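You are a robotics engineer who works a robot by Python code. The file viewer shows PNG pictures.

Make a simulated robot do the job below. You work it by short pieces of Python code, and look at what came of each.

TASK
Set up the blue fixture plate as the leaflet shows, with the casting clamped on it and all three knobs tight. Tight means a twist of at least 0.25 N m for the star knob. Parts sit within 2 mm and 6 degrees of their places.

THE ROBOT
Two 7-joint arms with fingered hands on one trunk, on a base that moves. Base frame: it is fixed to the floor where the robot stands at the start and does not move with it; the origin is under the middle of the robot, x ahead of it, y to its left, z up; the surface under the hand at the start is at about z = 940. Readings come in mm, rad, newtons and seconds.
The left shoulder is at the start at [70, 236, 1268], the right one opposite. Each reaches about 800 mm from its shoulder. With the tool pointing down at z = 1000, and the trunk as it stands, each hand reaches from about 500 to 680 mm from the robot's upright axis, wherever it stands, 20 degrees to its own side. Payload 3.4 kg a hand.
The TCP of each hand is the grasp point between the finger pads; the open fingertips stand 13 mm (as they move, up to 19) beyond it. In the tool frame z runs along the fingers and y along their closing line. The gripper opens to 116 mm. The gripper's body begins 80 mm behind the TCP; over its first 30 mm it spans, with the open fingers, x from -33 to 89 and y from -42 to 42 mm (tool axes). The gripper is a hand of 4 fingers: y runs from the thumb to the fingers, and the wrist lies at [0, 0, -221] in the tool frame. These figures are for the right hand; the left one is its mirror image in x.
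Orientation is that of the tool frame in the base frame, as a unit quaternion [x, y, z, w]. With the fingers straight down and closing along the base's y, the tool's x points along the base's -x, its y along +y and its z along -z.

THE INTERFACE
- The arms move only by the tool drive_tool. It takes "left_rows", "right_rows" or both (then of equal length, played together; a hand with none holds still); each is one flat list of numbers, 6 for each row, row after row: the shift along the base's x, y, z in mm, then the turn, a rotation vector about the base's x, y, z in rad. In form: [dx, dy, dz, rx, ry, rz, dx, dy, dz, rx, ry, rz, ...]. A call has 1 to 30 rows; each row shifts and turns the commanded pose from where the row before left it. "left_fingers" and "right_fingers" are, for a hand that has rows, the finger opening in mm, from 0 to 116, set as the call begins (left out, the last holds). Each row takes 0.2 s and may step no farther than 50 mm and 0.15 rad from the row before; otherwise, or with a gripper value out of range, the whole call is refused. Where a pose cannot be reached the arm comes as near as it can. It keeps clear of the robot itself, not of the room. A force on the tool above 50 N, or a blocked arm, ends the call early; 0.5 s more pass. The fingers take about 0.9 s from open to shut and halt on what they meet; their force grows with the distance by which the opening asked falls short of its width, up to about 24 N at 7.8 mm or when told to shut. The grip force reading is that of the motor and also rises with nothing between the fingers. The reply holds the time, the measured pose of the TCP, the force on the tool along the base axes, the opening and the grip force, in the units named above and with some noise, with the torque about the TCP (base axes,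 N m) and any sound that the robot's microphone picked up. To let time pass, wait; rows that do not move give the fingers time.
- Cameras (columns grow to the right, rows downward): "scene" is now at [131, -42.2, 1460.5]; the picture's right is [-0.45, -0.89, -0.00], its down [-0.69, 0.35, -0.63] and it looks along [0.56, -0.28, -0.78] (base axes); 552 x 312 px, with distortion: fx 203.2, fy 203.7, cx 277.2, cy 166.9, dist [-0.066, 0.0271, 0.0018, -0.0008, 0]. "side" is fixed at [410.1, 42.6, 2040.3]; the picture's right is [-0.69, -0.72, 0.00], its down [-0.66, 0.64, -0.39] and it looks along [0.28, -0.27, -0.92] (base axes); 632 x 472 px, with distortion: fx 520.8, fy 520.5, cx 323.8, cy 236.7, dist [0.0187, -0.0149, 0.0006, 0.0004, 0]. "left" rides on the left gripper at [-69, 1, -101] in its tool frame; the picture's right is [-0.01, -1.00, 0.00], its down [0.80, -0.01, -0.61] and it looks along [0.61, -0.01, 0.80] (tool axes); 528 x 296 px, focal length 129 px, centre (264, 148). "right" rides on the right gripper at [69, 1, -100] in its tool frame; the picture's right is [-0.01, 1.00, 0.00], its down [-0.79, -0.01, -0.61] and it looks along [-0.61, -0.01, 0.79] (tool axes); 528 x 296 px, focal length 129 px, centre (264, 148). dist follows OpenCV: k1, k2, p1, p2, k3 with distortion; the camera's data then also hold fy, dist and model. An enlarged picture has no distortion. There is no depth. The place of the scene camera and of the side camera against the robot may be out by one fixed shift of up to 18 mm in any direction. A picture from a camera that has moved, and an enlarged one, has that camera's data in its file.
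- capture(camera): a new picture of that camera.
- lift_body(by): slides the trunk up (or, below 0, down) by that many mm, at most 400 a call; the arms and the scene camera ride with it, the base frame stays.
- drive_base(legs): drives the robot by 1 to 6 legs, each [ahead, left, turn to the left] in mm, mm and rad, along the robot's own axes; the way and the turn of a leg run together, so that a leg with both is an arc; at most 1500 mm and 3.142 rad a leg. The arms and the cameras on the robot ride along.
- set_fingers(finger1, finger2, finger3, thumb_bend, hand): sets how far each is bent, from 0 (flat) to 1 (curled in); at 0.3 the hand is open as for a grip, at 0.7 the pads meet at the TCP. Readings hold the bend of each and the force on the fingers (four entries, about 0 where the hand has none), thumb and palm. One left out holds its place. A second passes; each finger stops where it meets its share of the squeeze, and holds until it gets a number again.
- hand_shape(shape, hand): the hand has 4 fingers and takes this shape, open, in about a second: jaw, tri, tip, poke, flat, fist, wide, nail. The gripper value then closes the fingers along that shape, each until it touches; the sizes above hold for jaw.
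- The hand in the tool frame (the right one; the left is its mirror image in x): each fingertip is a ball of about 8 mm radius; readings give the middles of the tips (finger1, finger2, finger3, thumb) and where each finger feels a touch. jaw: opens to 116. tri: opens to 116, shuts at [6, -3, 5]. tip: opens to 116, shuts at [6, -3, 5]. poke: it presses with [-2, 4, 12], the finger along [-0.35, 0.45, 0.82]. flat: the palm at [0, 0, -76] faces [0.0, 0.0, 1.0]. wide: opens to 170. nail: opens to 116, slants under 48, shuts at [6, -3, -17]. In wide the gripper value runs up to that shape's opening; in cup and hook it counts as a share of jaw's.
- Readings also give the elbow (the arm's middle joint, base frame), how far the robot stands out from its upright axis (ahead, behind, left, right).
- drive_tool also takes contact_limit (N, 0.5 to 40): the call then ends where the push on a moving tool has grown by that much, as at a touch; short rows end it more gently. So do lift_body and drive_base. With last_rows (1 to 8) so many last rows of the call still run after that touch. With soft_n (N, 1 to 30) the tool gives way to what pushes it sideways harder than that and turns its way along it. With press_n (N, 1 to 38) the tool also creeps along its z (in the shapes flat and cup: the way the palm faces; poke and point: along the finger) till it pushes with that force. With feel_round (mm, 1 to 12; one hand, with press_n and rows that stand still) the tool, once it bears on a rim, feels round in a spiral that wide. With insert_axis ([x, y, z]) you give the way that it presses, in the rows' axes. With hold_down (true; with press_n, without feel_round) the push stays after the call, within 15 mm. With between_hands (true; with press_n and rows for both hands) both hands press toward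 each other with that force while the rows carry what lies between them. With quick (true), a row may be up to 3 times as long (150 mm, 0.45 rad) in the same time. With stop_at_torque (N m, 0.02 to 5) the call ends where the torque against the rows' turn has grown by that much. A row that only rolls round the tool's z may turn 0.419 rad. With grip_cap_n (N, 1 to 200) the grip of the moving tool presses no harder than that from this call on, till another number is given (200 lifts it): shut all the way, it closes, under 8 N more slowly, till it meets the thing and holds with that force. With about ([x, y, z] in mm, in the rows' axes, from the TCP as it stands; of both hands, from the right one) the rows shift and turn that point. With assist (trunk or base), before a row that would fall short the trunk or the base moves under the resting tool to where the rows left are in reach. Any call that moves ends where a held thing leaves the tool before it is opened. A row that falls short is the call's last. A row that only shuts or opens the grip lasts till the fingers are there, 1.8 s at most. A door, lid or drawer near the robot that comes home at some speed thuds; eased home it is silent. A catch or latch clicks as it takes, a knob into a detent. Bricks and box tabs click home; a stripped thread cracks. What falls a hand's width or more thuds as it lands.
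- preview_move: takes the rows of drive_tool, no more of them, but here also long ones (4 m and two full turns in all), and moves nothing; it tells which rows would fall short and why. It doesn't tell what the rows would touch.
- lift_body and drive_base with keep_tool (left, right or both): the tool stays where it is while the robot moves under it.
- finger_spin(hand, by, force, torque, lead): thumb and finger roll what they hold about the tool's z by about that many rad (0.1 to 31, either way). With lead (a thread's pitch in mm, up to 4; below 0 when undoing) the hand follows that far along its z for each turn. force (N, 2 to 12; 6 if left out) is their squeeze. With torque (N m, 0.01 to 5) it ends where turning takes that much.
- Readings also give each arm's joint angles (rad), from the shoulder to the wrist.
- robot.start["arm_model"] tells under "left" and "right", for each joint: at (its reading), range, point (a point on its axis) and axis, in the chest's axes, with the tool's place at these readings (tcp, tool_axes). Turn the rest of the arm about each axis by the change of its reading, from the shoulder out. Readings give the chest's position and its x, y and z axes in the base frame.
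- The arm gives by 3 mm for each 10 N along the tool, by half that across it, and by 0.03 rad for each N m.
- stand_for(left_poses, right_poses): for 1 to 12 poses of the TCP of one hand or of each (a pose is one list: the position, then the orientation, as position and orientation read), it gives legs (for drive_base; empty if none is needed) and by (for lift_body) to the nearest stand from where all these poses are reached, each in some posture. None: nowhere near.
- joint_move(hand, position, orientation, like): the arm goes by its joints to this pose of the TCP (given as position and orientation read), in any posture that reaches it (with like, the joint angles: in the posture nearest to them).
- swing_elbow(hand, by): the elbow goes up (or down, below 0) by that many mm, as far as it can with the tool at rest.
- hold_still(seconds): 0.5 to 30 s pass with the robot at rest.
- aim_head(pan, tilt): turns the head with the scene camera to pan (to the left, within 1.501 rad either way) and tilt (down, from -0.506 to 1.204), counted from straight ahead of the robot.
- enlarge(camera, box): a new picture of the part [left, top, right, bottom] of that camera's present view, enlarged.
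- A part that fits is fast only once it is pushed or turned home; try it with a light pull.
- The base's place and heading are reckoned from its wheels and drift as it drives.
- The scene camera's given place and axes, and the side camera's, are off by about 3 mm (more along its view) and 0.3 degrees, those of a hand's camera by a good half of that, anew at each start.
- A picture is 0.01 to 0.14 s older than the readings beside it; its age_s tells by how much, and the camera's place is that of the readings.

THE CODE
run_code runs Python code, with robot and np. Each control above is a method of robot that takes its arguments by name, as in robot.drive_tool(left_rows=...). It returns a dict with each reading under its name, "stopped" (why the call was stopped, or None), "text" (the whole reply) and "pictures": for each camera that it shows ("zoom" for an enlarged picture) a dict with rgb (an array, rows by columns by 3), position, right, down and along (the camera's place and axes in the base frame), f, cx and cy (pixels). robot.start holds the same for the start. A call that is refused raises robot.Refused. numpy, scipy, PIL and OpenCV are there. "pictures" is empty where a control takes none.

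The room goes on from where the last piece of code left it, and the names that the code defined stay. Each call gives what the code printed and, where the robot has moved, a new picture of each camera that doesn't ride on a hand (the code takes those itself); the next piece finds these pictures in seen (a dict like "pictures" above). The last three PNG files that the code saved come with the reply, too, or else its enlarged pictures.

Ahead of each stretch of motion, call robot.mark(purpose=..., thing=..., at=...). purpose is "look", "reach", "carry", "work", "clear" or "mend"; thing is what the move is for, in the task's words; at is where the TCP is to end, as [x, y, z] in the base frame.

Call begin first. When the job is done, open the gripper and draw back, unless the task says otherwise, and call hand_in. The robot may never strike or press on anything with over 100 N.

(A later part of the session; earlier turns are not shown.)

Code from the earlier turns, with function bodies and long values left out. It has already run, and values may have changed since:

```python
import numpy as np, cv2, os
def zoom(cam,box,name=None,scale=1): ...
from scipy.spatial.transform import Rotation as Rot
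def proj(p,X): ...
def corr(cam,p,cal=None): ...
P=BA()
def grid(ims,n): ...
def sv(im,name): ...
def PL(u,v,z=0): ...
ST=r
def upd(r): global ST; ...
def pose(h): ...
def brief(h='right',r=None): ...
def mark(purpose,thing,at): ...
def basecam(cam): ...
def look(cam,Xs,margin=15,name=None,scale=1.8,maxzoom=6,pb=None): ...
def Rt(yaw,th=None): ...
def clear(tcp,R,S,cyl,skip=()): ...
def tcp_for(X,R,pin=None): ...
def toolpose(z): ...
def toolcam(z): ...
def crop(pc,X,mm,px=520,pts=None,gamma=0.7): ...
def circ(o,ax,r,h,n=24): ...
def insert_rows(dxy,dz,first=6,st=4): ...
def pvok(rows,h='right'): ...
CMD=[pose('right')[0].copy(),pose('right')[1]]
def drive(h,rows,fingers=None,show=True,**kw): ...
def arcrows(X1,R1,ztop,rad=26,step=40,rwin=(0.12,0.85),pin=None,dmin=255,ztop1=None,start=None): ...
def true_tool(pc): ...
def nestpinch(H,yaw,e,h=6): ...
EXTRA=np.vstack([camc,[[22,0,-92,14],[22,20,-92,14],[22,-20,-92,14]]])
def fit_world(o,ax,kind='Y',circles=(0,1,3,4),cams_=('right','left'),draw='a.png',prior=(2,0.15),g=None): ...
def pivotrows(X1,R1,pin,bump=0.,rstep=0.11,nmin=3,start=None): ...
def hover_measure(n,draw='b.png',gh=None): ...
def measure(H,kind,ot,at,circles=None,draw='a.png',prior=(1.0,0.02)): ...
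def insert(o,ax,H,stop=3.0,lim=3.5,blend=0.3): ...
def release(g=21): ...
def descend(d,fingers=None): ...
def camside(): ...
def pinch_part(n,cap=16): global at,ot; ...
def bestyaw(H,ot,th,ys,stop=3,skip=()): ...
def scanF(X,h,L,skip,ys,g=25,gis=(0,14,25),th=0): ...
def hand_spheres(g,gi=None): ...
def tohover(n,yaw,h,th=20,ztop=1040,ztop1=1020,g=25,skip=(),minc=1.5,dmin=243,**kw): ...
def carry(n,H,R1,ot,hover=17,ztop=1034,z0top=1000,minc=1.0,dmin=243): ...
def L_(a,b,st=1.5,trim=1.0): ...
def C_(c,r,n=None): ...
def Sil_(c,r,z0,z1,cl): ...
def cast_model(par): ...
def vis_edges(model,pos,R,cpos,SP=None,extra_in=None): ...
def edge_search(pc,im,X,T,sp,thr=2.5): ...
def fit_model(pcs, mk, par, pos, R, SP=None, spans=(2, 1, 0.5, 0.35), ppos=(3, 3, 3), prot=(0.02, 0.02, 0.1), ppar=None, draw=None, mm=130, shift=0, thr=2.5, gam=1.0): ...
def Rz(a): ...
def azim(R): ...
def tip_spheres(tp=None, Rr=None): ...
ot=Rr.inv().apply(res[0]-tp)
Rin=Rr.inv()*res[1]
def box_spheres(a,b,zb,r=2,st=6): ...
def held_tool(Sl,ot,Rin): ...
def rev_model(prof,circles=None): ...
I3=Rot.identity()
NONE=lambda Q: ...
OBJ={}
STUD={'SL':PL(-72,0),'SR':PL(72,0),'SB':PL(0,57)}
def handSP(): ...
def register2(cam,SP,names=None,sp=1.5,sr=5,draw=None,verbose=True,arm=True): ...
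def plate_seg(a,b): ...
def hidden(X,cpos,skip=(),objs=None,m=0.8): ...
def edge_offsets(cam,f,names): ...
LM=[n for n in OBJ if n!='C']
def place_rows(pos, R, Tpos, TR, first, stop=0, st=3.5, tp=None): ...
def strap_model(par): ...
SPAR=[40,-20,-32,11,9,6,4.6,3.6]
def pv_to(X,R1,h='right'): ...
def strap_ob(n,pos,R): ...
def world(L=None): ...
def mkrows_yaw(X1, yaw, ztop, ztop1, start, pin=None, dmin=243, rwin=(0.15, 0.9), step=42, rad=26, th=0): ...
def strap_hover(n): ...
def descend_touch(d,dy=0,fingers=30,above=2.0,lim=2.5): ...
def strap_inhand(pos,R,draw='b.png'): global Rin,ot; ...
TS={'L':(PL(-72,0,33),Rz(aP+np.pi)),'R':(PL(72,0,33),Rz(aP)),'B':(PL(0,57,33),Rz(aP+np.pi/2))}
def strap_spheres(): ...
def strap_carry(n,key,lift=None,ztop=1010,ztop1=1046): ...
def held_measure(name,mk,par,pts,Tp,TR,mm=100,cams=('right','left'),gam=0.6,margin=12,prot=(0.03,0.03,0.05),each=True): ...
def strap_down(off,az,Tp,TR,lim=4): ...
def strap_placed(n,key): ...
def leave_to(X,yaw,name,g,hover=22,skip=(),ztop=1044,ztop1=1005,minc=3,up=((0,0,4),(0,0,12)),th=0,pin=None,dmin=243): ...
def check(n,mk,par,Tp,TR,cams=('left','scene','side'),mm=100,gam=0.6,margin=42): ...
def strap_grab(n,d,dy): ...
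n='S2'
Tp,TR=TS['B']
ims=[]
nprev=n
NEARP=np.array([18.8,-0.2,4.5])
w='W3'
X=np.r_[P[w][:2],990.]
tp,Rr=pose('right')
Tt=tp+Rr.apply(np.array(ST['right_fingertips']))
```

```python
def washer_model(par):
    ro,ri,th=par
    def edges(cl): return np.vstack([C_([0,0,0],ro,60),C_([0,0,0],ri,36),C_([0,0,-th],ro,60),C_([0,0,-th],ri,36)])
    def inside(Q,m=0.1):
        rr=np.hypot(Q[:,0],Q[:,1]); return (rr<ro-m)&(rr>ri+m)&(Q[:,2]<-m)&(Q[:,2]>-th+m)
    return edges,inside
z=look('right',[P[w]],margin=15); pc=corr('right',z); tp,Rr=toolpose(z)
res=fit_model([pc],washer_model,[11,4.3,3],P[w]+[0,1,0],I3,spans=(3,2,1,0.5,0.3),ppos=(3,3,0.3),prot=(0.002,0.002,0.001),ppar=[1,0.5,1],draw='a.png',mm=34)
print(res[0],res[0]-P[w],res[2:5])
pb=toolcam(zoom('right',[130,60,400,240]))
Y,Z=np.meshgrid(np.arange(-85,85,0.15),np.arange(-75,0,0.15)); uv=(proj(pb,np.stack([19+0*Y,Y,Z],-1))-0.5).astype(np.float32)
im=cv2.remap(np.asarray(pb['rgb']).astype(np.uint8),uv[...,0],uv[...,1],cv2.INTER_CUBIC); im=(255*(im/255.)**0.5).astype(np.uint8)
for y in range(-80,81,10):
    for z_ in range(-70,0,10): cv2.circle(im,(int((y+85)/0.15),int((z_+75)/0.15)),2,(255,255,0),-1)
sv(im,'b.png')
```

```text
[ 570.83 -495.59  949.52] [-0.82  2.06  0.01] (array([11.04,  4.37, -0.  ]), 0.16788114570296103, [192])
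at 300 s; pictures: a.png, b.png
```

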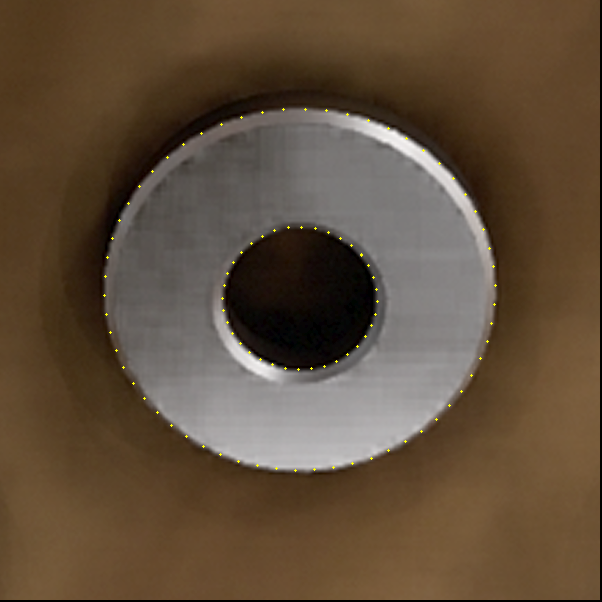

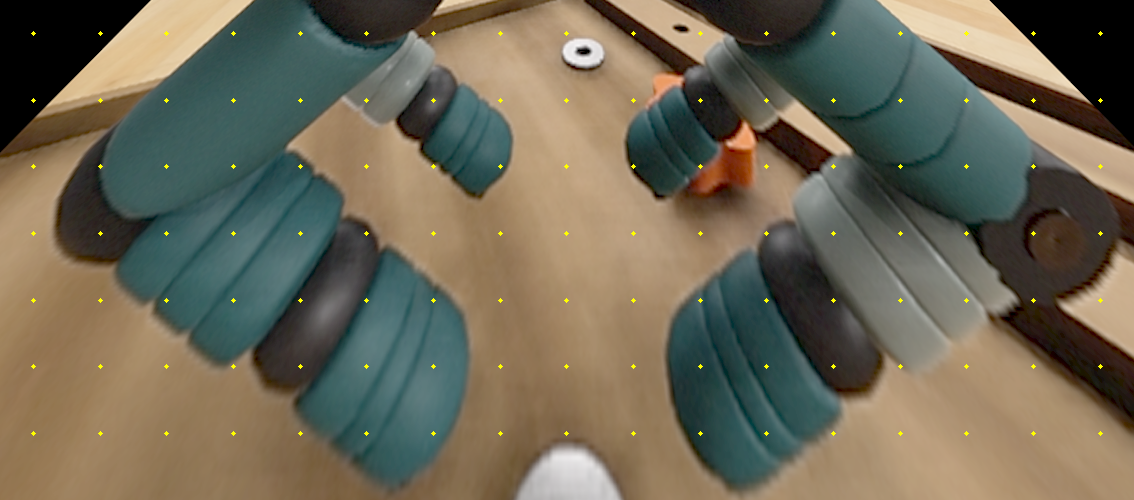

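```python
CUR=w; WPAR=[11,4.37,3]
NAILP=np.array([18.7,-0.2,-18.2]); PIN=NAILP.copy()
def wtop_model(par):
    e,i=washer_model(par); return (lambda cl:np.vstack([C_([0,0,0],par[0],60),C_([0,0,0],par[1],36)])),i
def nail_spheres(tp=None,Rr=None,T=None):
    T=np.array(ST['right_fingertips']) if T is None else T; S=[]
    for a in T:
        sy=np.sign(a[1]); k=np.array([a[0],sy*(54+0.5*abs(a[1])),-52.]); b=np.array([a[0],sy*30,-80.])
        for t in np.linspace(0,1,12): S.append(np.r_[a+(k-a)*t,8.0+2.5*t])
        S.append(np.r_[k,12]); S+= [np.r_[k+(b-k)*t,11.5] for t in np.linspace(0,1,7)[1:]]
        for dx in(-3,3): S.append(np.r_[a+[dx,0,8],1.7])
    S=np.array(S)
    if tp is not None: S[:,:3]=tp+Rr.apply(S[:,:3])
    return S
def washer_hover(w,draw='a.png'):
    z=look('right',[P[w]],margin=15); pc=corr('right',z); tp,Rr=toolpose(z)
    res=fit_model([pc],wtop_model,WPAR,P[w]+[0,1,0],I3,SP=nail_spheres(tp,Rr),spans=(3,2,1,0.5,0.3),ppos=(3,3,1.0),prot=(0.002,0.002,0.001),draw=draw,mm=34)
    d=res[0]+[0,0,6.3]-(tp+Rr.apply(PIN)); print(w,'off map',res[0]-P[w],res[3:5],'delta',d,'tool z',Rr.apply([0,0,1])*1000); return d
d=washer_hover(w)
descend(d+[0,0,2.5])
d2=washer_hover(w)
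```

```text
W3 off map [-0.81  1.9   0.33] (0.18037708495026167, [96]) delta [ -0.29   0.46 -25.16] tool z [  -0.46    5.92 -999.98]
  >> right joints allow a turn about the tool's z of: [2.618, -3.142]
t=301.0 right p=[ 570.9 -478.9  940.9] yaw=1.602 tilt=[-0.09  5.66] F=[0.2, 0.3, -0.4] T=[0.0, -0.05, 0.0] gap=32.6 grip=0.1 ff=[0.0, 0.1, 0.0, 0.1, 0.0, 0.1] stop=None
   meas-cmd [ 0.3  -0.49 -0.94] [5.66 0.08 1.91]
W3 off map [ 0.67  0.33 -0.75] (0.13479170749385969, [96]) delta [-0.48  0.67 -3.23] tool z [   1.06    3.69 -999.99]
at 301 s; pictures: scene, side, a.png
```

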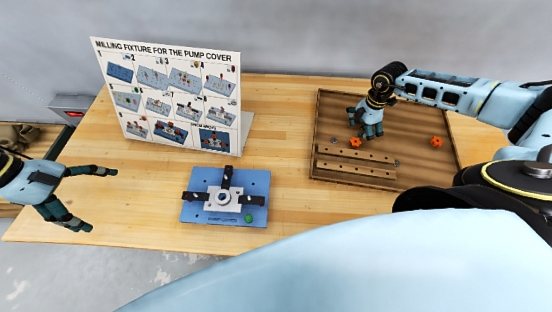

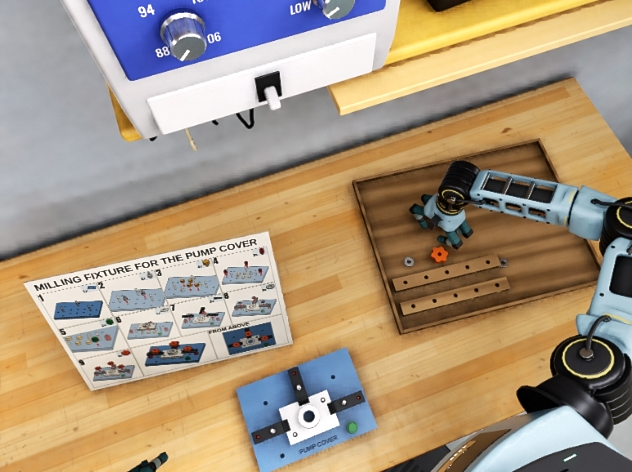

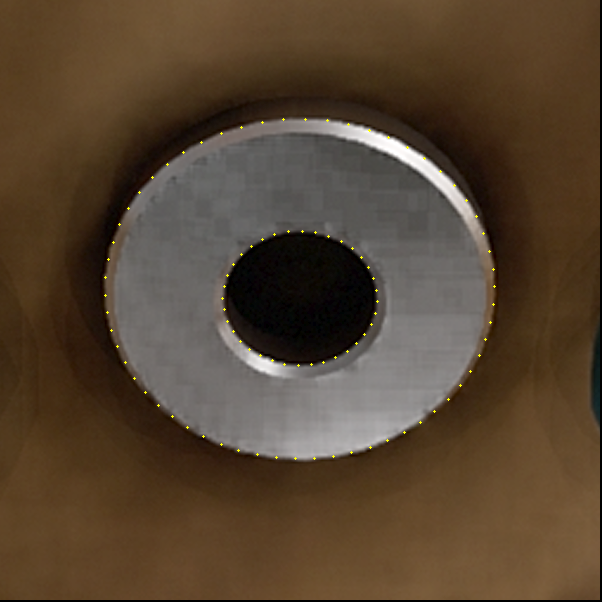

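```python
drive('right',[[d2[0]*.7,d2[1]*.7,0,0,0,0],[0]*6,[0]*6,[0]*6],press_n=3); print(ST.get('right_touch'),ST['right_fingertips'])
d3=washer_hover(w)
drive('right',np.zeros((1,6)),fingers=0,grip_cap_n=5,press_n=3); print(ST.get('right_touch'),ST['right_fingertips'])
def washer_inhand(draw='b.png',pos=None,R=None):
    global ot,Rin
    tp,Rr=pose('right'); pos=tp+Rr.apply(PIN+[0,0,6.3]) if pos is None else pos
    z=look('right',[pos],margin=20); pc=corr('right',z); tp2,Rr2=toolpose(z); pos=tp2+Rr2.apply(Rr.inv().apply(pos-tp))
    res=fit_model([pc],wtop_model,WPAR,pos,I3 if R is None else R,SP=nail_spheres(tp2,Rr2),spans=(2,1,0.5,0.3),ppos=(2,2,2),prot=(0.1,0.1,0.001),draw=draw,mm=44)
    ot=Rr2.inv().apply(res[0]-tp2); Rin=Rr2.inv()*res[1]
    print('washer',res[0],'axis',res[1].apply([0,0,1])*1000,'in tool',ot,res[3:5]); return res
res=washer_inhand()
```

```text
>> right joints allow a turn about the tool's z of: [2.618, -3.142]
t=302.3 right p=[ 569.7 -478.5  937. ] yaw=1.600 tilt=[4.18 4.3 ] F=[1.0, -0.7, 3.5] T=[-0.02, -0.03, 0.0] gap=32.0 grip=0.0 ff=[0.4, 0.3, 1.0, 0.1, 1.7, 0.0] stop=None
   (resync)
[[21.0, 22.5, -8.3], None, [-17.1, -23.2, -8.4], [16.2, -23.5, -7.5]] [[19.6, 23.7, -18.3], [-19.1, 24.0, -17.9], [-18.7, -24.3, -17.7], [18.3, -24.1, -17.5]]
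W3 off map [-0.45  1.12  0.16] (0.13651743702825744, [96]) delta [-0.17 -0.   -0.29] tool z [   1.5     3.08 -999.99]
  >> right joints allow a turn about the tool's z of: [2.618, -3.142]
t=303.2 right p=[ 569.8 -478.1  936.6] yaw=1.602 tilt=[1.35 4.26] F=[0.2, 0.4, 3.1] T=[-0.04, 0.01, 0.0] gap=15.1 grip=0.0 ff=[2.6, 0.1, 0.0, 0.0, 2.8, 0.0] stop=None
   (resync)
[[19.8, 12.4, -12.1], None, None, [17.8, -10.8, -11.9]] [[19.2, 16.2, -18.8], [-18.3, 14.7, -18.2], [-19.3, -14.7, -18.0], [18.6, -14.9, -17.4]]
washer [ 570.57 -496.48  949.33] axis [ -6.43   8.93 999.94] in tool [ 19.2    0.77 -12.25] (0.1362414580421272, [74])
at 303 s; pictures: scene, side, a.png, b.png
```

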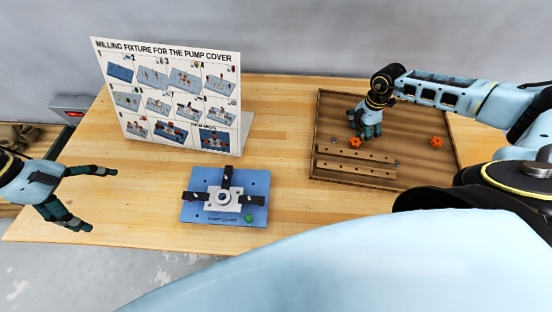

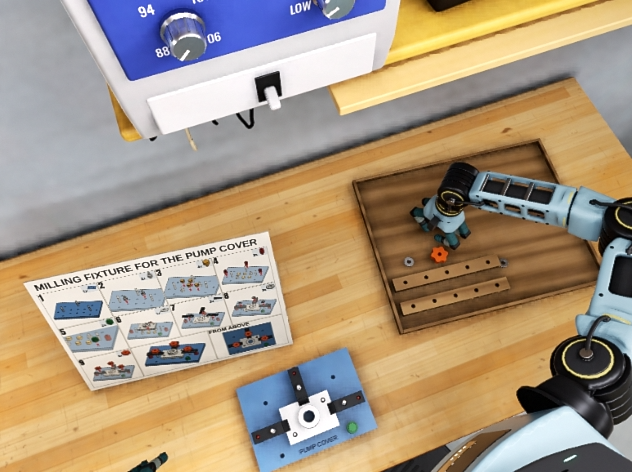

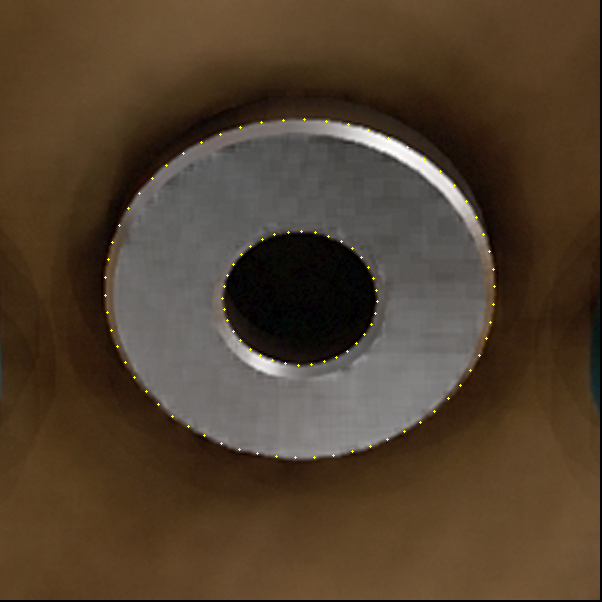

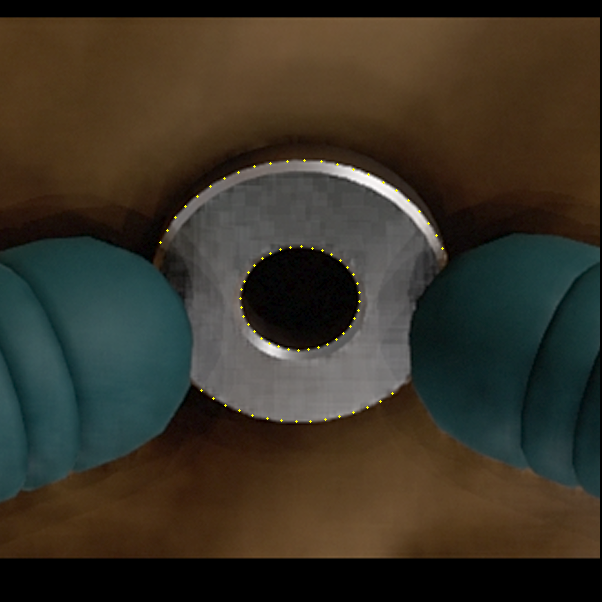

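```python
drive('right',np.zeros((4,6)),press_n=3); print(ST.get('right_touch'),ST['right_fingertips'])
res=washer_inhand()
```

```text
>> right joints allow a turn about the tool's z of: [2.618, -3.142]
t=304.5 right p=[ 569.3 -478.5  937.1] yaw=1.602 tilt=[1.39 1.44] F=[-0.1, -0.2, 3.5] T=[-0.04, 0.01, 0.02] gap=8.6 grip=5.2 ff=[3.6, 0.1, 0.0, 0.0, 3.6, 0.0] stop=None
   (resync)
[[20.0, 11.6, -11.5], None, None, [19.4, -10.1, -12.1]] [[19.0, 13.8, -18.8], [-19.6, 7.0, -17.8], [-19.2, -5.7, -18.3], [17.9, -12.5, -18.8]]
washer [ 570.86 -497.38  949.26] axis [ -1.78   5.6  999.98] in tool [ 19.22   0.54 -11.57] (0.10936585448781301, [68])
at 305 s; pictures: scene, side, b.png
```

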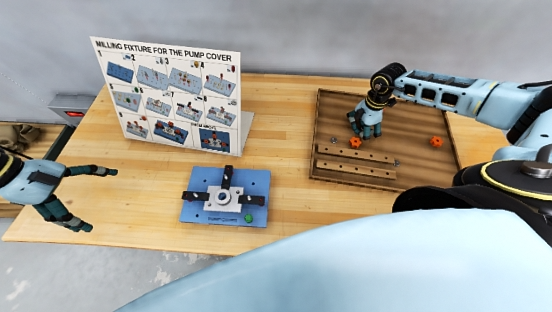

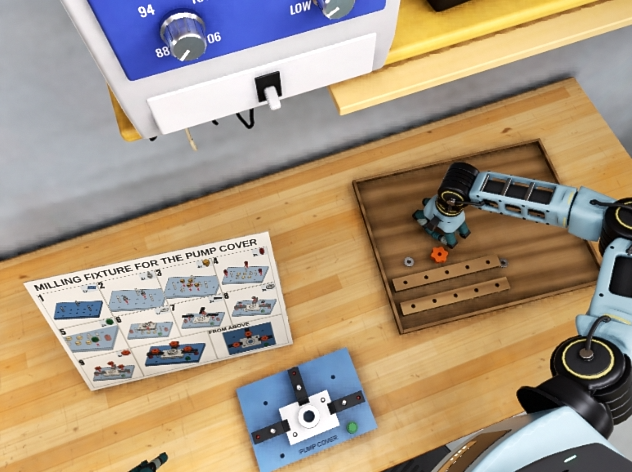

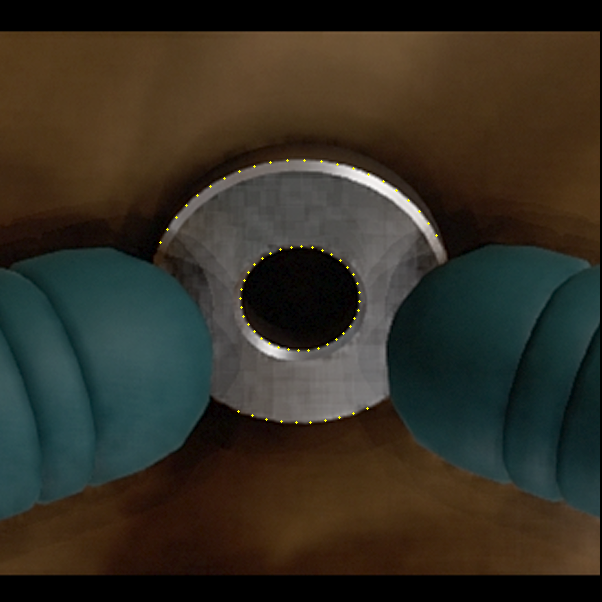

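```python
drive('right',np.zeros((4,6)),press_n=3,grip_cap_n=9); print(ST.get('right_touch'),ST['right_fingertips'])
res=washer_inhand()
```

```text
>> right joints allow a turn about the tool's z of: [2.618, -3.142]
t=305.5 right p=[ 569.3 -478.5  937.3] yaw=1.602 tilt=[1.39 1.44] F=[-0.3, 0.0, 4.1] T=[-0.04, -0.02, 0.02] gap=7.9 grip=9.0 ff=[7.7, 0.0, 0.1, 0.0, 7.5, 0.1] stop=None
   (resync)
[[19.9, 11.9, -11.0], None, None, [19.1, -9.8, -10.7]] [[19.0, 13.8, -18.8], [-19.0, 6.0, -18.4], [-19.3, -4.1, -18.7], [17.9, -12.5, -18.8]]
washer [ 570.86 -497.41  949.29] axis [ -0.31   7.19 999.97] in tool [ 19.24   0.55 -11.31] (0.13522686675199946, [68])
at 306 s; pictures: scene, side, b.png
```

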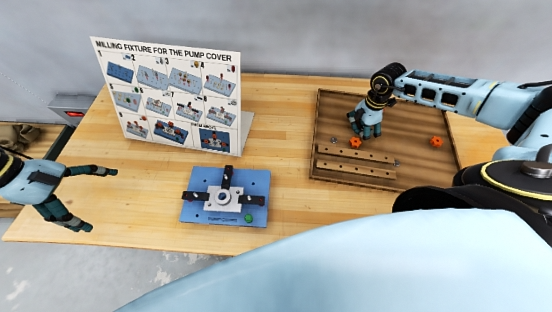

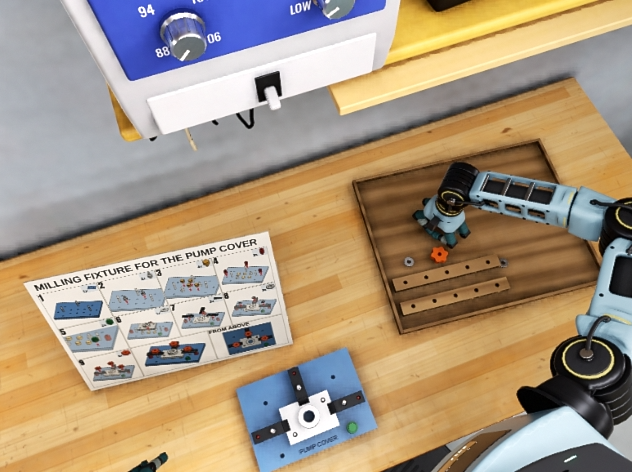

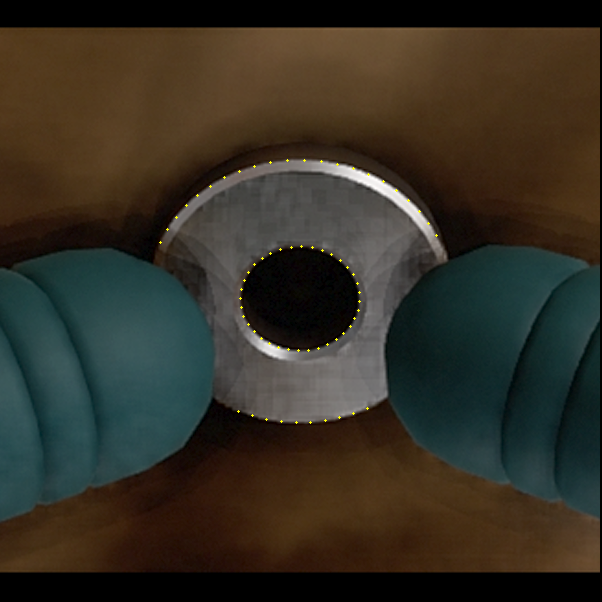

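```python
TW={'L':PL(-72,0,36),'R':PL(72,0,36),'B':PL(0,57,36)}
mark('carry','washer',TW['L']+[0,0,-12])
drive('right',[[0,0,3,0,0,0],[0,0,6,0,0,0],[0,0,7,0,0,0]]); print(ST.get('right_touch'),ST['right_fingertips'])
res=washer_inhand()
```

```text
>> right joints allow a turn about the tool's z of: [2.618, -3.142]
t=306.6 right p=[ 569.9 -478.9  952.2] yaw=1.602 tilt=[2.74 5.7 ] F=[0.4, -1.3, -0.4] T=[-0.01, 0.01, 0.01] gap=7.9 grip=8.3 ff=[6.1, 0.1, 0.1, 0.1, 6.2, 0.0] stop=None
   meas-cmd [ 0.6 -0.4 -1.1] [ 4.26 -1.35  0.  ]
[[20.3, 11.9, -10.9], None, None, [19.4, -9.6, -9.9]] [[19.8, 14.3, -18.2], [-19.0, 6.0, -18.4], [-19.3, -4.1, -18.7], [17.9, -12.5, -18.8]]
washer [ 571.01 -497.2   964.92] axis [ 12.57  83.04 996.47] in tool [ 19.64   0.29 -12.42] (0.3118137433020608, [55])
at 307 s; pictures: scene, side, b.png
```

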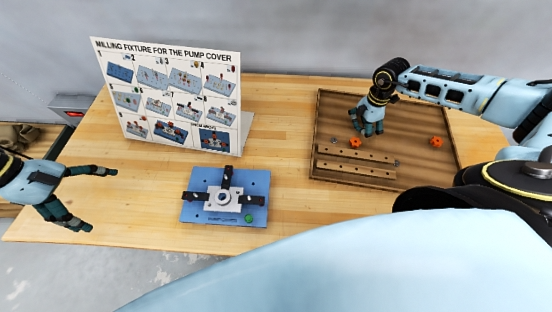

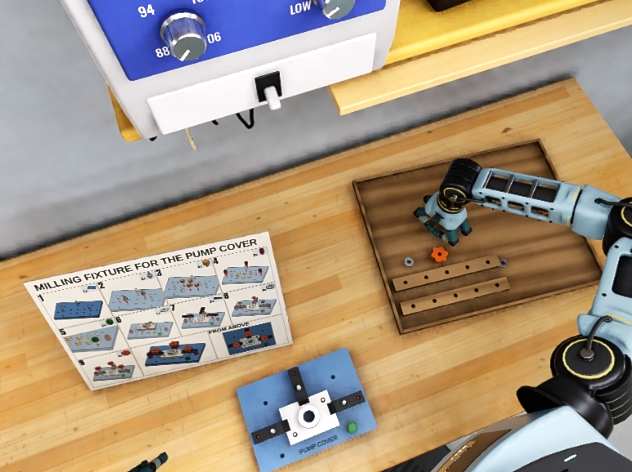

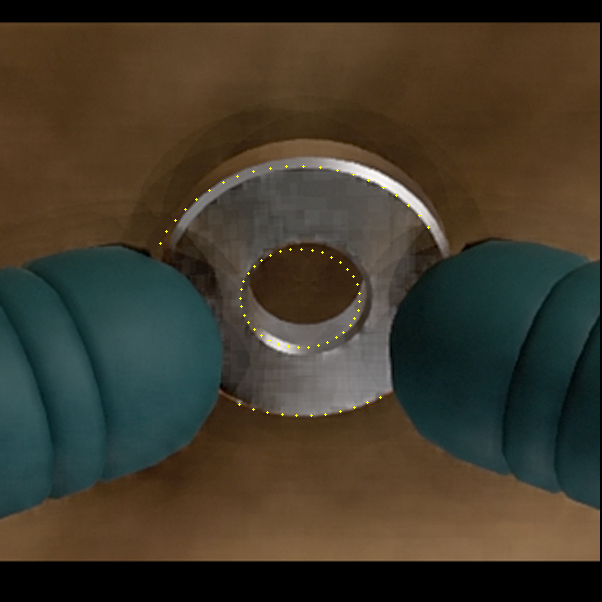

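```python
def wfull_model(par):
    ro,ri,th,c=par
    def edges(cl): return np.vstack([C_([0,0,0],ro,60),C_([0,0,0],ri,36),C_([0,0,c],ro-c,60),C_([0,0,c],ri+c,36),C_([0,0,-th],ro,60),C_([0,0,-th],ri,36)])
    def inside(Q,m=0.1):
        rr=np.hypot(Q[:,0],Q[:,1]); k=np.maximum(0,Q[:,2]); return (rr<ro-m-k)&(rr>ri+m+k)&(Q[:,2]<c-m)&(Q[:,2]>-th+m)
    return edges,inside
z=look('right',[res[0]],margin=16); pc=corr('right',z); tp,Rr=toolpose(z)
r2=fit_model([pc],wfull_model,[11,4.37,2.0,0.6],tp+Rr.apply([19.6,0.9,-11.5]),I3,SP=nail_spheres(tp,Rr),spans=(0.5,0.3,0.25,0.2),ppos=(1,1,1),prot=(0.05,0.05,0.001),ppar=[0.02,0.05,0.5,0.2],draw='b.png',mm=34)
print(Rr.inv().apply(r2[0]-tp),r2[1].apply([0,0,1]),r2[2:5])
def nailS(ynear,yfar): return np.vstack([nail_spheres(T=np.array([[19,ynear,-18.3],[-19,yfar,-18.3],[-19,-yfar,-18.3],[18.5,-ynear,-18.3]])),[[72,0,-104,24],[0,0,-110,40]],EXTRA])
Wd=world(); ys=np.arange(0.3,4.5,0.3); np.set_printoptions(linewidth=200)
print(ys)
for k,s in(('L','SL'),('R','SR'),('B','SB')):
    print(k,np.array([min(clear(tcp_for(TW[k]+[0,0,6],Rt(y,0),np.array([19.3,0.5,-11.5])),Rt(y,0),nailS(*g),Wd,(s,))[0] for g in((13,5),(22,22))) for y in ys]).round(1))
```

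```text
[ 19.22   0.78 -11.03] [-0.02  0.01  1.  ] (array([11.  ,  4.36,  2.99,  0.53]), 0.1321842819953173, [166])
[0.3 0.6 0.9 1.2 1.5 1.8 2.1 2.4 2.7 3.  3.3 3.6 3.9 4.2 4.5]
L [6.1 6.1 6.1 6.1 6.1 6.1 6.1 6.1 6.1 6.1 6.1 3.3 2.3 6.2 6.1]
R [5.5 2.  4.4 6.2 3.1 2.  6.1 6.1 6.1 6.1 6.1 6.1 6.1 6.1 6.1]
B [ 6.1  6.1  6.1  6.1  6.1 -0.2 -2.9 -2.9 -2.9 -2.9 -2.9 -1.7  5.5  5.7  6.1]
at 307 s; pictures: b.png
```

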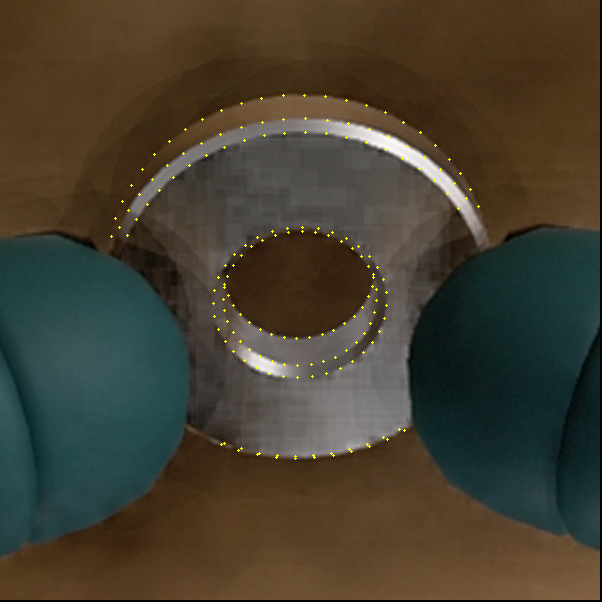

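```python
WFULL=[11,4.36,3.0,0.5]; ot=Rr.inv().apply(r2[0]-tp); Rin=Rr.inv()*r2[1]
for k in TW: TW[k][2]=996.6
def pathclearS(rows,S,skip=(),start=None):
    p,R=start or CMD; W={k:v for k,v in world().items() if not k.startswith('wall') or int(k[6:])%2==0}; best=(1e9,None,None)
    for i,row in enumerate(rows):
        for t in(0.5,1):
            c=clear(p+row[:3]*t,Rot.from_rotvec(row[3:]*t)*R,S,W,skip)
            if c[0]<best[0]: best=(round(c[0],1),c[1],i)
        p=p+row[:3]; R=Rot.from_rotvec(row[3:])*R
    return best
def washer_carry(key,yaw,lift=None,skip=()):
    R1=Rt(yaw,0); p,R=CMD; lift=np.zeros((0,6)) if lift is None else np.array(lift,float); st=(p+lift[:,:3].sum(0),R)
    rows=arcrows(TW[key]+[0,0,25.5],R1,1000,ztop1=1040,start=st,dmin=243,pin=ot,rwin=(0.1,0.85),step=38,rad=20)
    rows=np.vstack([rows,[0,0,-2.5,0,0,0],np.zeros((1,6))]); S=np.vstack([nailS(13,5),[np.r_[ot+[dx,0,1.5],2] for dx in(-9,0,9)]])
    c=pathclearS(rows,S,skip,st); c2=pathclearS(rows[:-4],S,skip,st); rows=np.vstack([lift,rows]); ok=pvok(rows); print('clear',c,c2,ok,len(rows)); assert ok and c[0]>3
    mark('carry','washer',tcp_for(TW[key],R1,ot)); r=drive('right',rows); print(ST.get('right_touch'))
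_tip_spheres=tip_spheres
def tip_spheres(tp=None,Rr=None): return nail_spheres(tp,Rr) if ST['right_shape']=='nail' else _tip_spheres(tp,Rr)
def washer_measure(w,key,each=True):
    tp,Rr=toolpose(basecam('right')); pos,R=tp+Rr.apply(ot),Rr*Rin; OBJ[w]=(wfull_model(WFULL),pos,R)
    SP=handSP(); LMs=[k for k in LM if k!=w]; pcs=[]
    for cam in('right','left'):
        f=register2(cam,SP,LMs); pcs.append(f(look(cam,[pos,pos-[0,0,10]],margin=15)))
    tp,Rr=true_tool(pcs[0]); pos,R=tp+Rr.apply(ot),Rr*Rin; SP2=np.vstack([tip_spheres(tp,Rr),SP[-6:]]); print('by tool',pos-TW[key])
    for q in ([[pcs[0]]] if each else [])+[pcs]:
        res=fit_model(q,wfull_model,WFULL,pos,R,SP=SP2,spans=(0.8,0.5,0.3,0.25),ppos=(1,1,1),prot=(0.05,0.05,0.001),draw='a.png' if len(q)==2 else None,mm=44)
        print('off',res[0]-TW[key],'axis',res[1].apply([0,0,1])[:2]*1000,res[3:5])
    return res
washer_carry('L',1.9)
res=washer_measure(w,'L')
```

```text
arc rows 19 bow 0 wrist d 339.0 481.0
clear (np.float64(5.1), 'SL', 19) (np.float64(20.0), 'SB', 14) True 21
  >> right joints allow a turn about the tool's z of: [1.92, -4.189]
t=312.1 right p=[ 497.2  100.1 1008.6] yaw=1.905 tilt=[ 0. -0.] F=[-0.6, 0.2, 0.1] T=[0.01, 0.0, 0.01] gap=7.4 grip=9.1 ff=[6.8, 0.0, 0.1, 0.1, 6.7, 0.0] stop=None
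   meas-cmd [ 0.1  -1.61  0.03] [ 0.   -0.    4.58]
[[20.9, 11.2, -9.2], None, None, [19.4, -10.7, -9.9]]
right reg2 [('BL', 40), ('PA', 21), ('R1', 15), ('G', 63), ('eF1', 18), ('eF2', 40), ('eF3', 17), ('eL2', 40), ('eL1', 22), ('S1', 74), ('S2', 15)] [ 0.56 -2.84  0.17  3.37 -0.07  0.24] med px 0.37
left reg2 [('BL', 40), ('FL', 40), ('PA', 32), ('R1', 69), ('R2', 65), ('G', 26), ('SB', 33), ('eF1', 40), ('eF2', 40), ('eF3', 37), ('eB2', 29), ('eL2', 42), ('eL1', 41), ('tSR', 28), ('S1', 177), ('S3', 45), ('S2', 100)] [-0.99 -0.06 -0.52  0.38 -3.59  1.31] med px 0.32
by tool [ 0.13 -2.18 22.37]
off [ 0.44 -2.16 21.96] axis [-42.38   7.96] (0.15491181391091358, [179])
off [ 0.44 -2.16 21.96] axis [-42.38   7.96] (0.15491181391091358, [179])
at 312 s; pictures: scene, side, a.png
```

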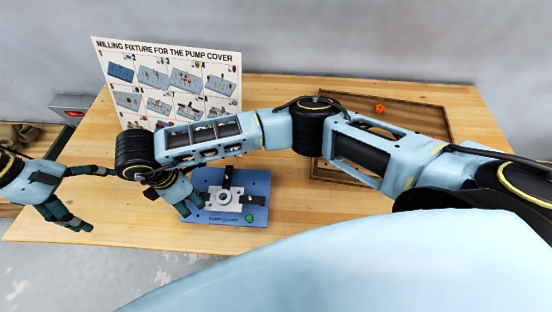

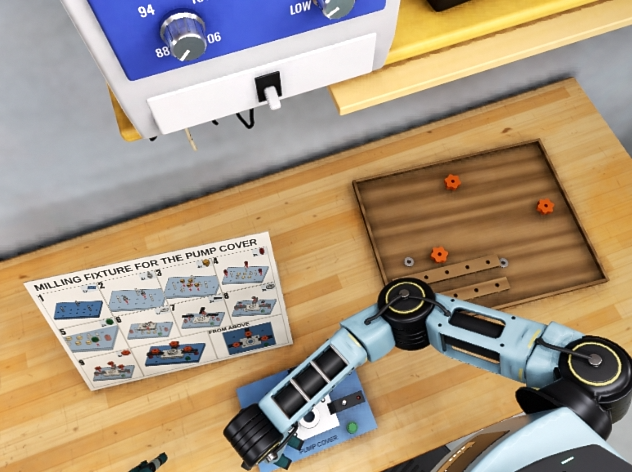

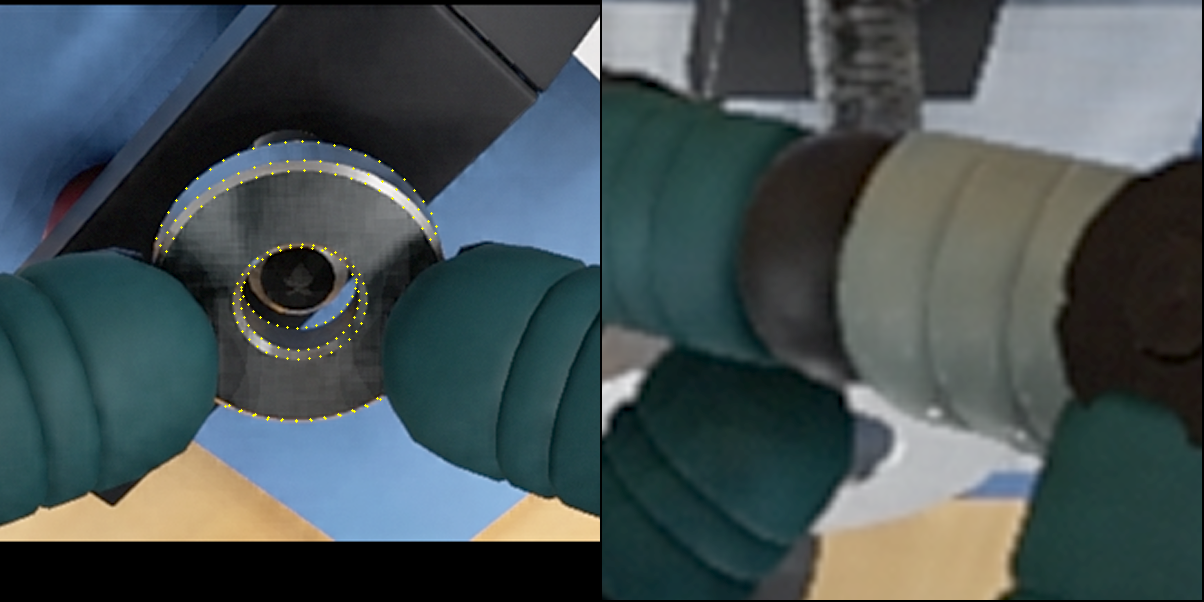

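```python
SP=handSP(); fr=register2('right',SP,[k for k in LM if k!=w],draw='b.png')
fc=register2('scene',SP,[k for k in LM if k!=w]); zc=fc(look('scene',[res[0]],margin=25))
pts=np.vstack([circ(res[0],np.array([0,0,1.]),11,0,48),circ(STUD['SL'],np.array([0,0,1.]),2.85,51)])
zr=fr(look('right',[res[0],res[0]-[0,0,25]],margin=15))
sv(grid([crop(zc,res[0],50,px=600,pts=pts),crop(zr,res[0]-[0,0,8],44,px=600,pts=np.vstack([pts,circ(STUD['SL'],np.array([0,0,1.]),4,33.5)]))],2),'a.png')
```

```text
right reg2 [('BL', 40), ('PA', 21), ('R1', 15), ('G', 63), ('eF1', 18), ('eF2', 40), ('eF3', 17), ('eL2', 40), ('eL1', 22), ('S1', 76), ('S2', 16)] [ 0.58 -2.85  0.15  3.49  0.07  0.23] med px 0.39
scene reg2 [('BL', 40), ('BR', 40), ('FL', 40), ('PA', 19), ('PB', 20), ('R2', 42), ('R3', 37), ('G', 157), ('eF1', 40), ('eF2', 40), ('eF3', 40), ('eR1', 41), ('eR2', 42), ('eB3', 40), ('eB2', 26), ('tSR', 28), ('tSB', 24), ('S1', 99), ('S3', 241), ('S2', 212)] [-1.56 -0.11 -1.17 -0.83 -3.09  2.03] med px 0.23
at 312 s; pictures: b.png, a.png
```

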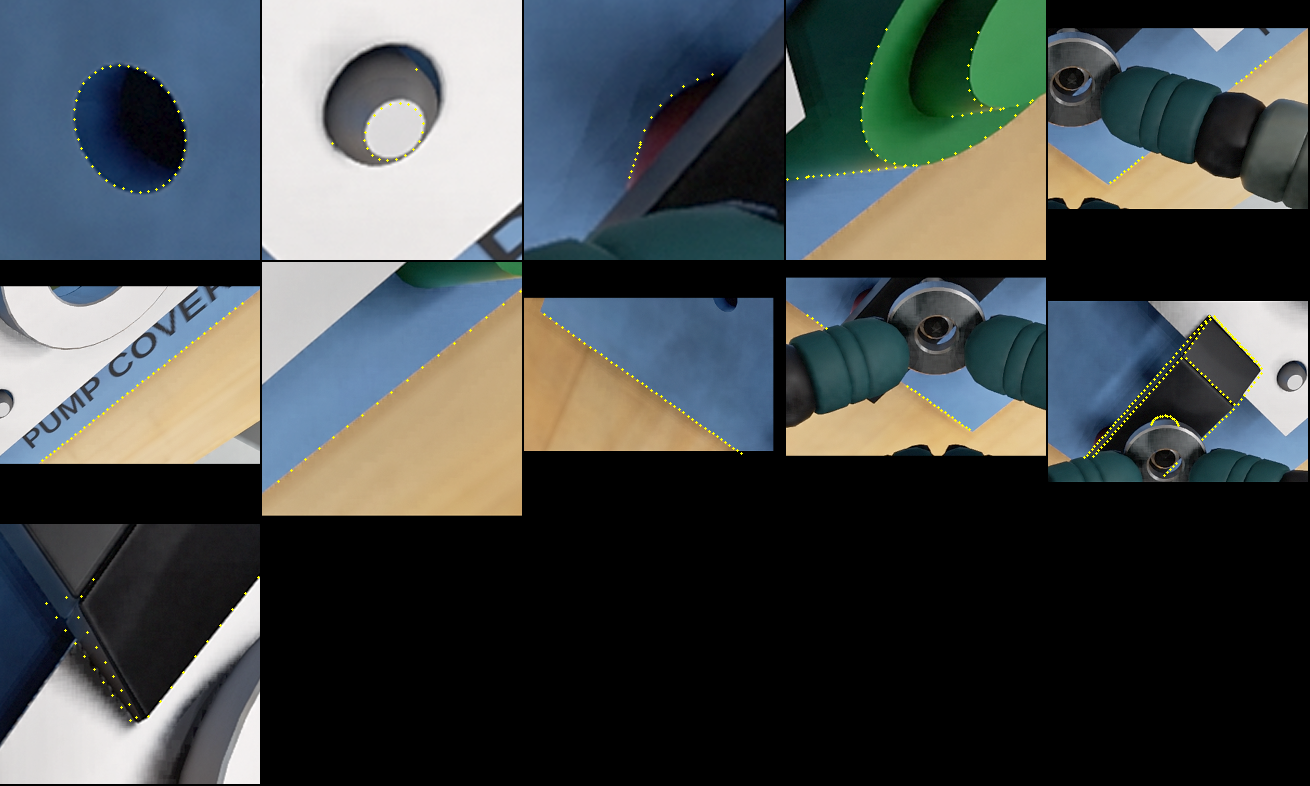

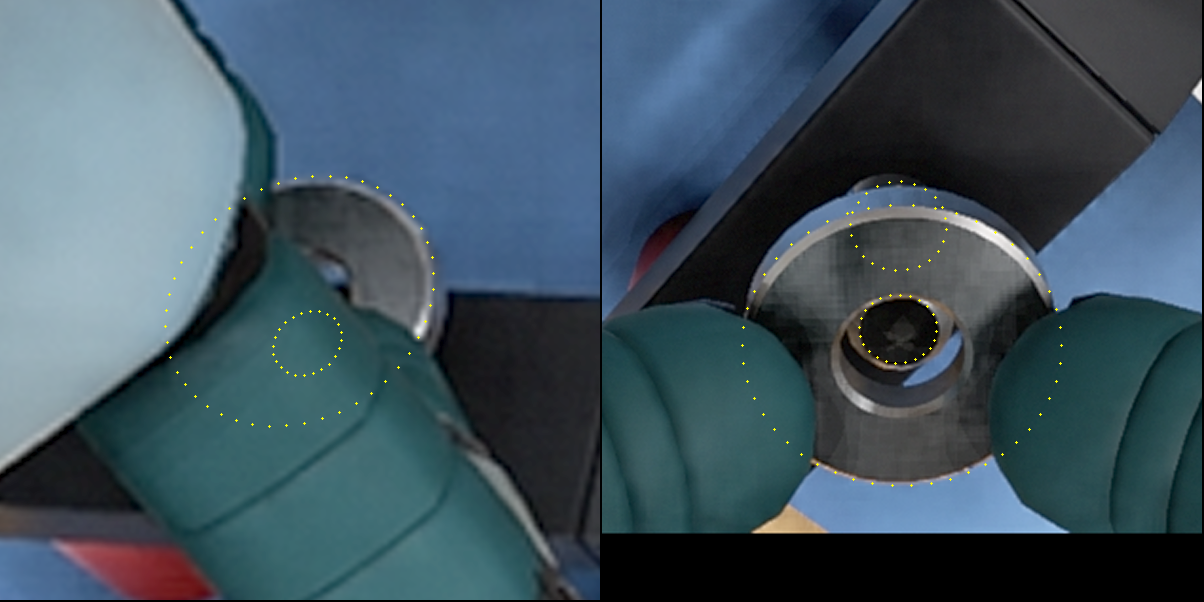

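```python
def washer_down(off,stop=1.0,lim=2.5):
    off=np.array(off); rows=insert_rows(-off[:2],off[2]-stop,first=min(3.0,off[2]-19.2),st=3.0); p0=pose('right')[0]
    r=drive('right',rows,contact_limit=lim); mv=pose('right')[0]-p0; print('moved',mv,'asked',rows[:,:3].sum(0),ST.get('right_touch'))
    tp,Rr=pose('right'); X=tp+Rr.apply(ot); sv(crop(corr('right',look('right',[X],margin=20)),X,50,px=600),'a.png'); return r
r=washer_down([0.35,-2.0,22.1])
```

```text
>> right joints allow a turn about the tool's z of: [1.92, -4.189]
  >> stopped in row 5 (right hand): the force on the tool changed by as much as was asked; the commanded pose now lies on the row's line, as far along as the tool got
t=313.6 right p=[ 496.7  102.  1004. ] yaw=1.902 tilt=[ 0. -0.] F=[-1.1, -1.5, -1.1] T=[0.03, -0.01, -0.04] gap=6.0 grip=8.8 ff=[7.6, 0.0, 0.0, 0.0, 5.9, 0.0] stop=stopped in row 5 (right hand): the force on the tool changed by as much as was asked; the commanded pose now lies on the row's line, as far along as the tool got
   (resync)
moved [-0.5  1.9 -4.6] asked [ -0.35   2.   -21.1 ] [[20.3, 11.1, -8.7], None, None, [18.2, -10.4, -9.1]]
at 314 s; pictures: scene, side, a.png
```

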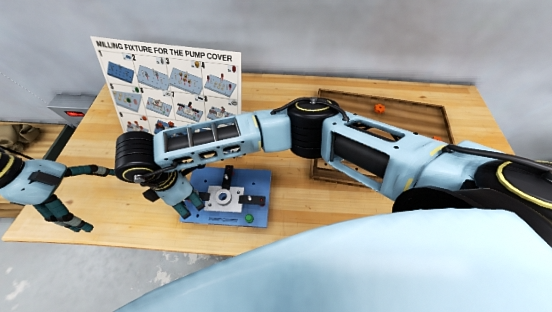

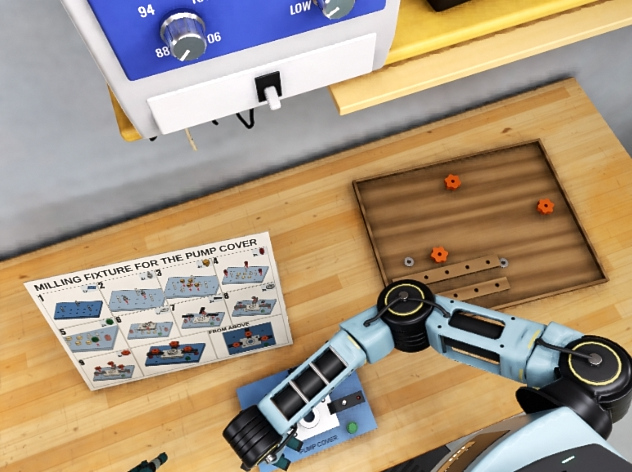

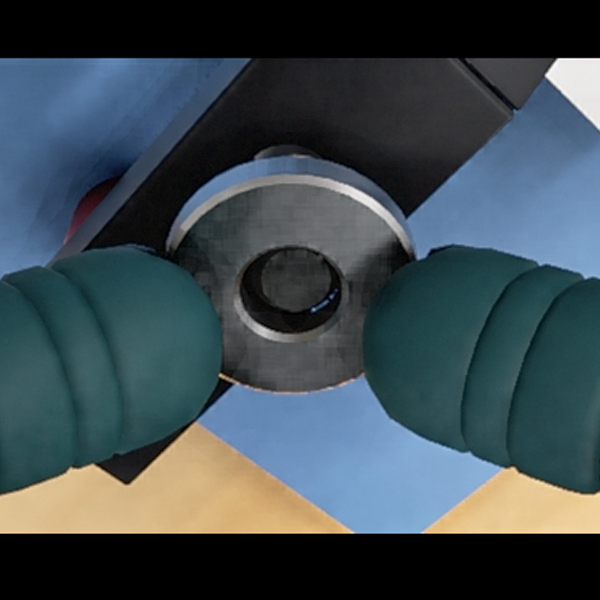

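```python
res=washer_measure(w,'L',each=False)
r=upd(robot.hold_still(seconds=0.5)) if False else None
SP=handSP(); fr=register2('right',SP,[k for k in LM if k!=w]); zr=fr(look('right',[res[0]],margin=13))
fc=register2('scene',SP,[k for k in LM if k!=w],verbose=False); zc=fc(look('scene',[res[0]],margin=25))
tp,Rr=true_tool(zr)
r2=fit_model([zr,zc],wfull_model,WFULL,res[0],res[1],SP=np.vstack([tip_spheres(tp,Rr),SP[-6:]]),spans=(0.8,0.5,0.3,0.25),ppos=(1,1,1),prot=(0.15,0.15,0.001),draw='b.png',mm=34)
print(r2[0]-TW['L'],r2[1].apply([0,0,1]),r2[3:5],Rr.inv().apply(r2[0]-tp))
sv(crop(zr,res[0],20,px=700,pts=circ(STUD['SL'],np.array([0,0,1.]),2.85,51),gamma=0.45),'c.png')
```

```text
right reg2 [('BL', 40), ('PA', 22), ('G', 58), ('eF1', 18), ('eF2', 40), ('eF3', 17), ('eL2', 42), ('eL1', 21), ('tSL', 14), ('S1', 81), ('S2', 15)] [ 0.22 -0.93 -0.33  4.29  2.57 -0.33] med px 0.44
left reg2 [('BL', 40), ('FL', 40), ('PA', 32), ('R1', 69), ('R2', 61), ('SB', 23), ('eF1', 40), ('eF2', 40), ('eF3', 28), ('eB2', 29), ('eL2', 42), ('eL1', 41), ('tSR', 28), ('S1', 155), ('S3', 69), ('S2', 60)] [-1.31 -0.17 -0.34  0.93 -4.41  2.05] med px 0.33
by tool [-0.06  0.35 17.39]
off [ 0.22  0.4  16.22] axis [-17.4   70.06] (0.2289242100707615, [165])
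right reg2 [('BL', 40), ('PA', 22), ('G', 58), ('eF1', 18), ('eF2', 40), ('eF3', 17), ('eL2', 42), ('eL1', 21), ('tSL', 14), ('S1', 84), ('S2', 14)] [ 0.19 -0.95 -0.32  4.39  2.44 -0.37] med px 0.45
[ 0.11  0.69 15.64] [-0.02  0.06  1.  ] (0.266960199369389, [172, 37]) [18.96  0.49 -9.27]
at 314 s; pictures: a.png, b.png, c.png
```

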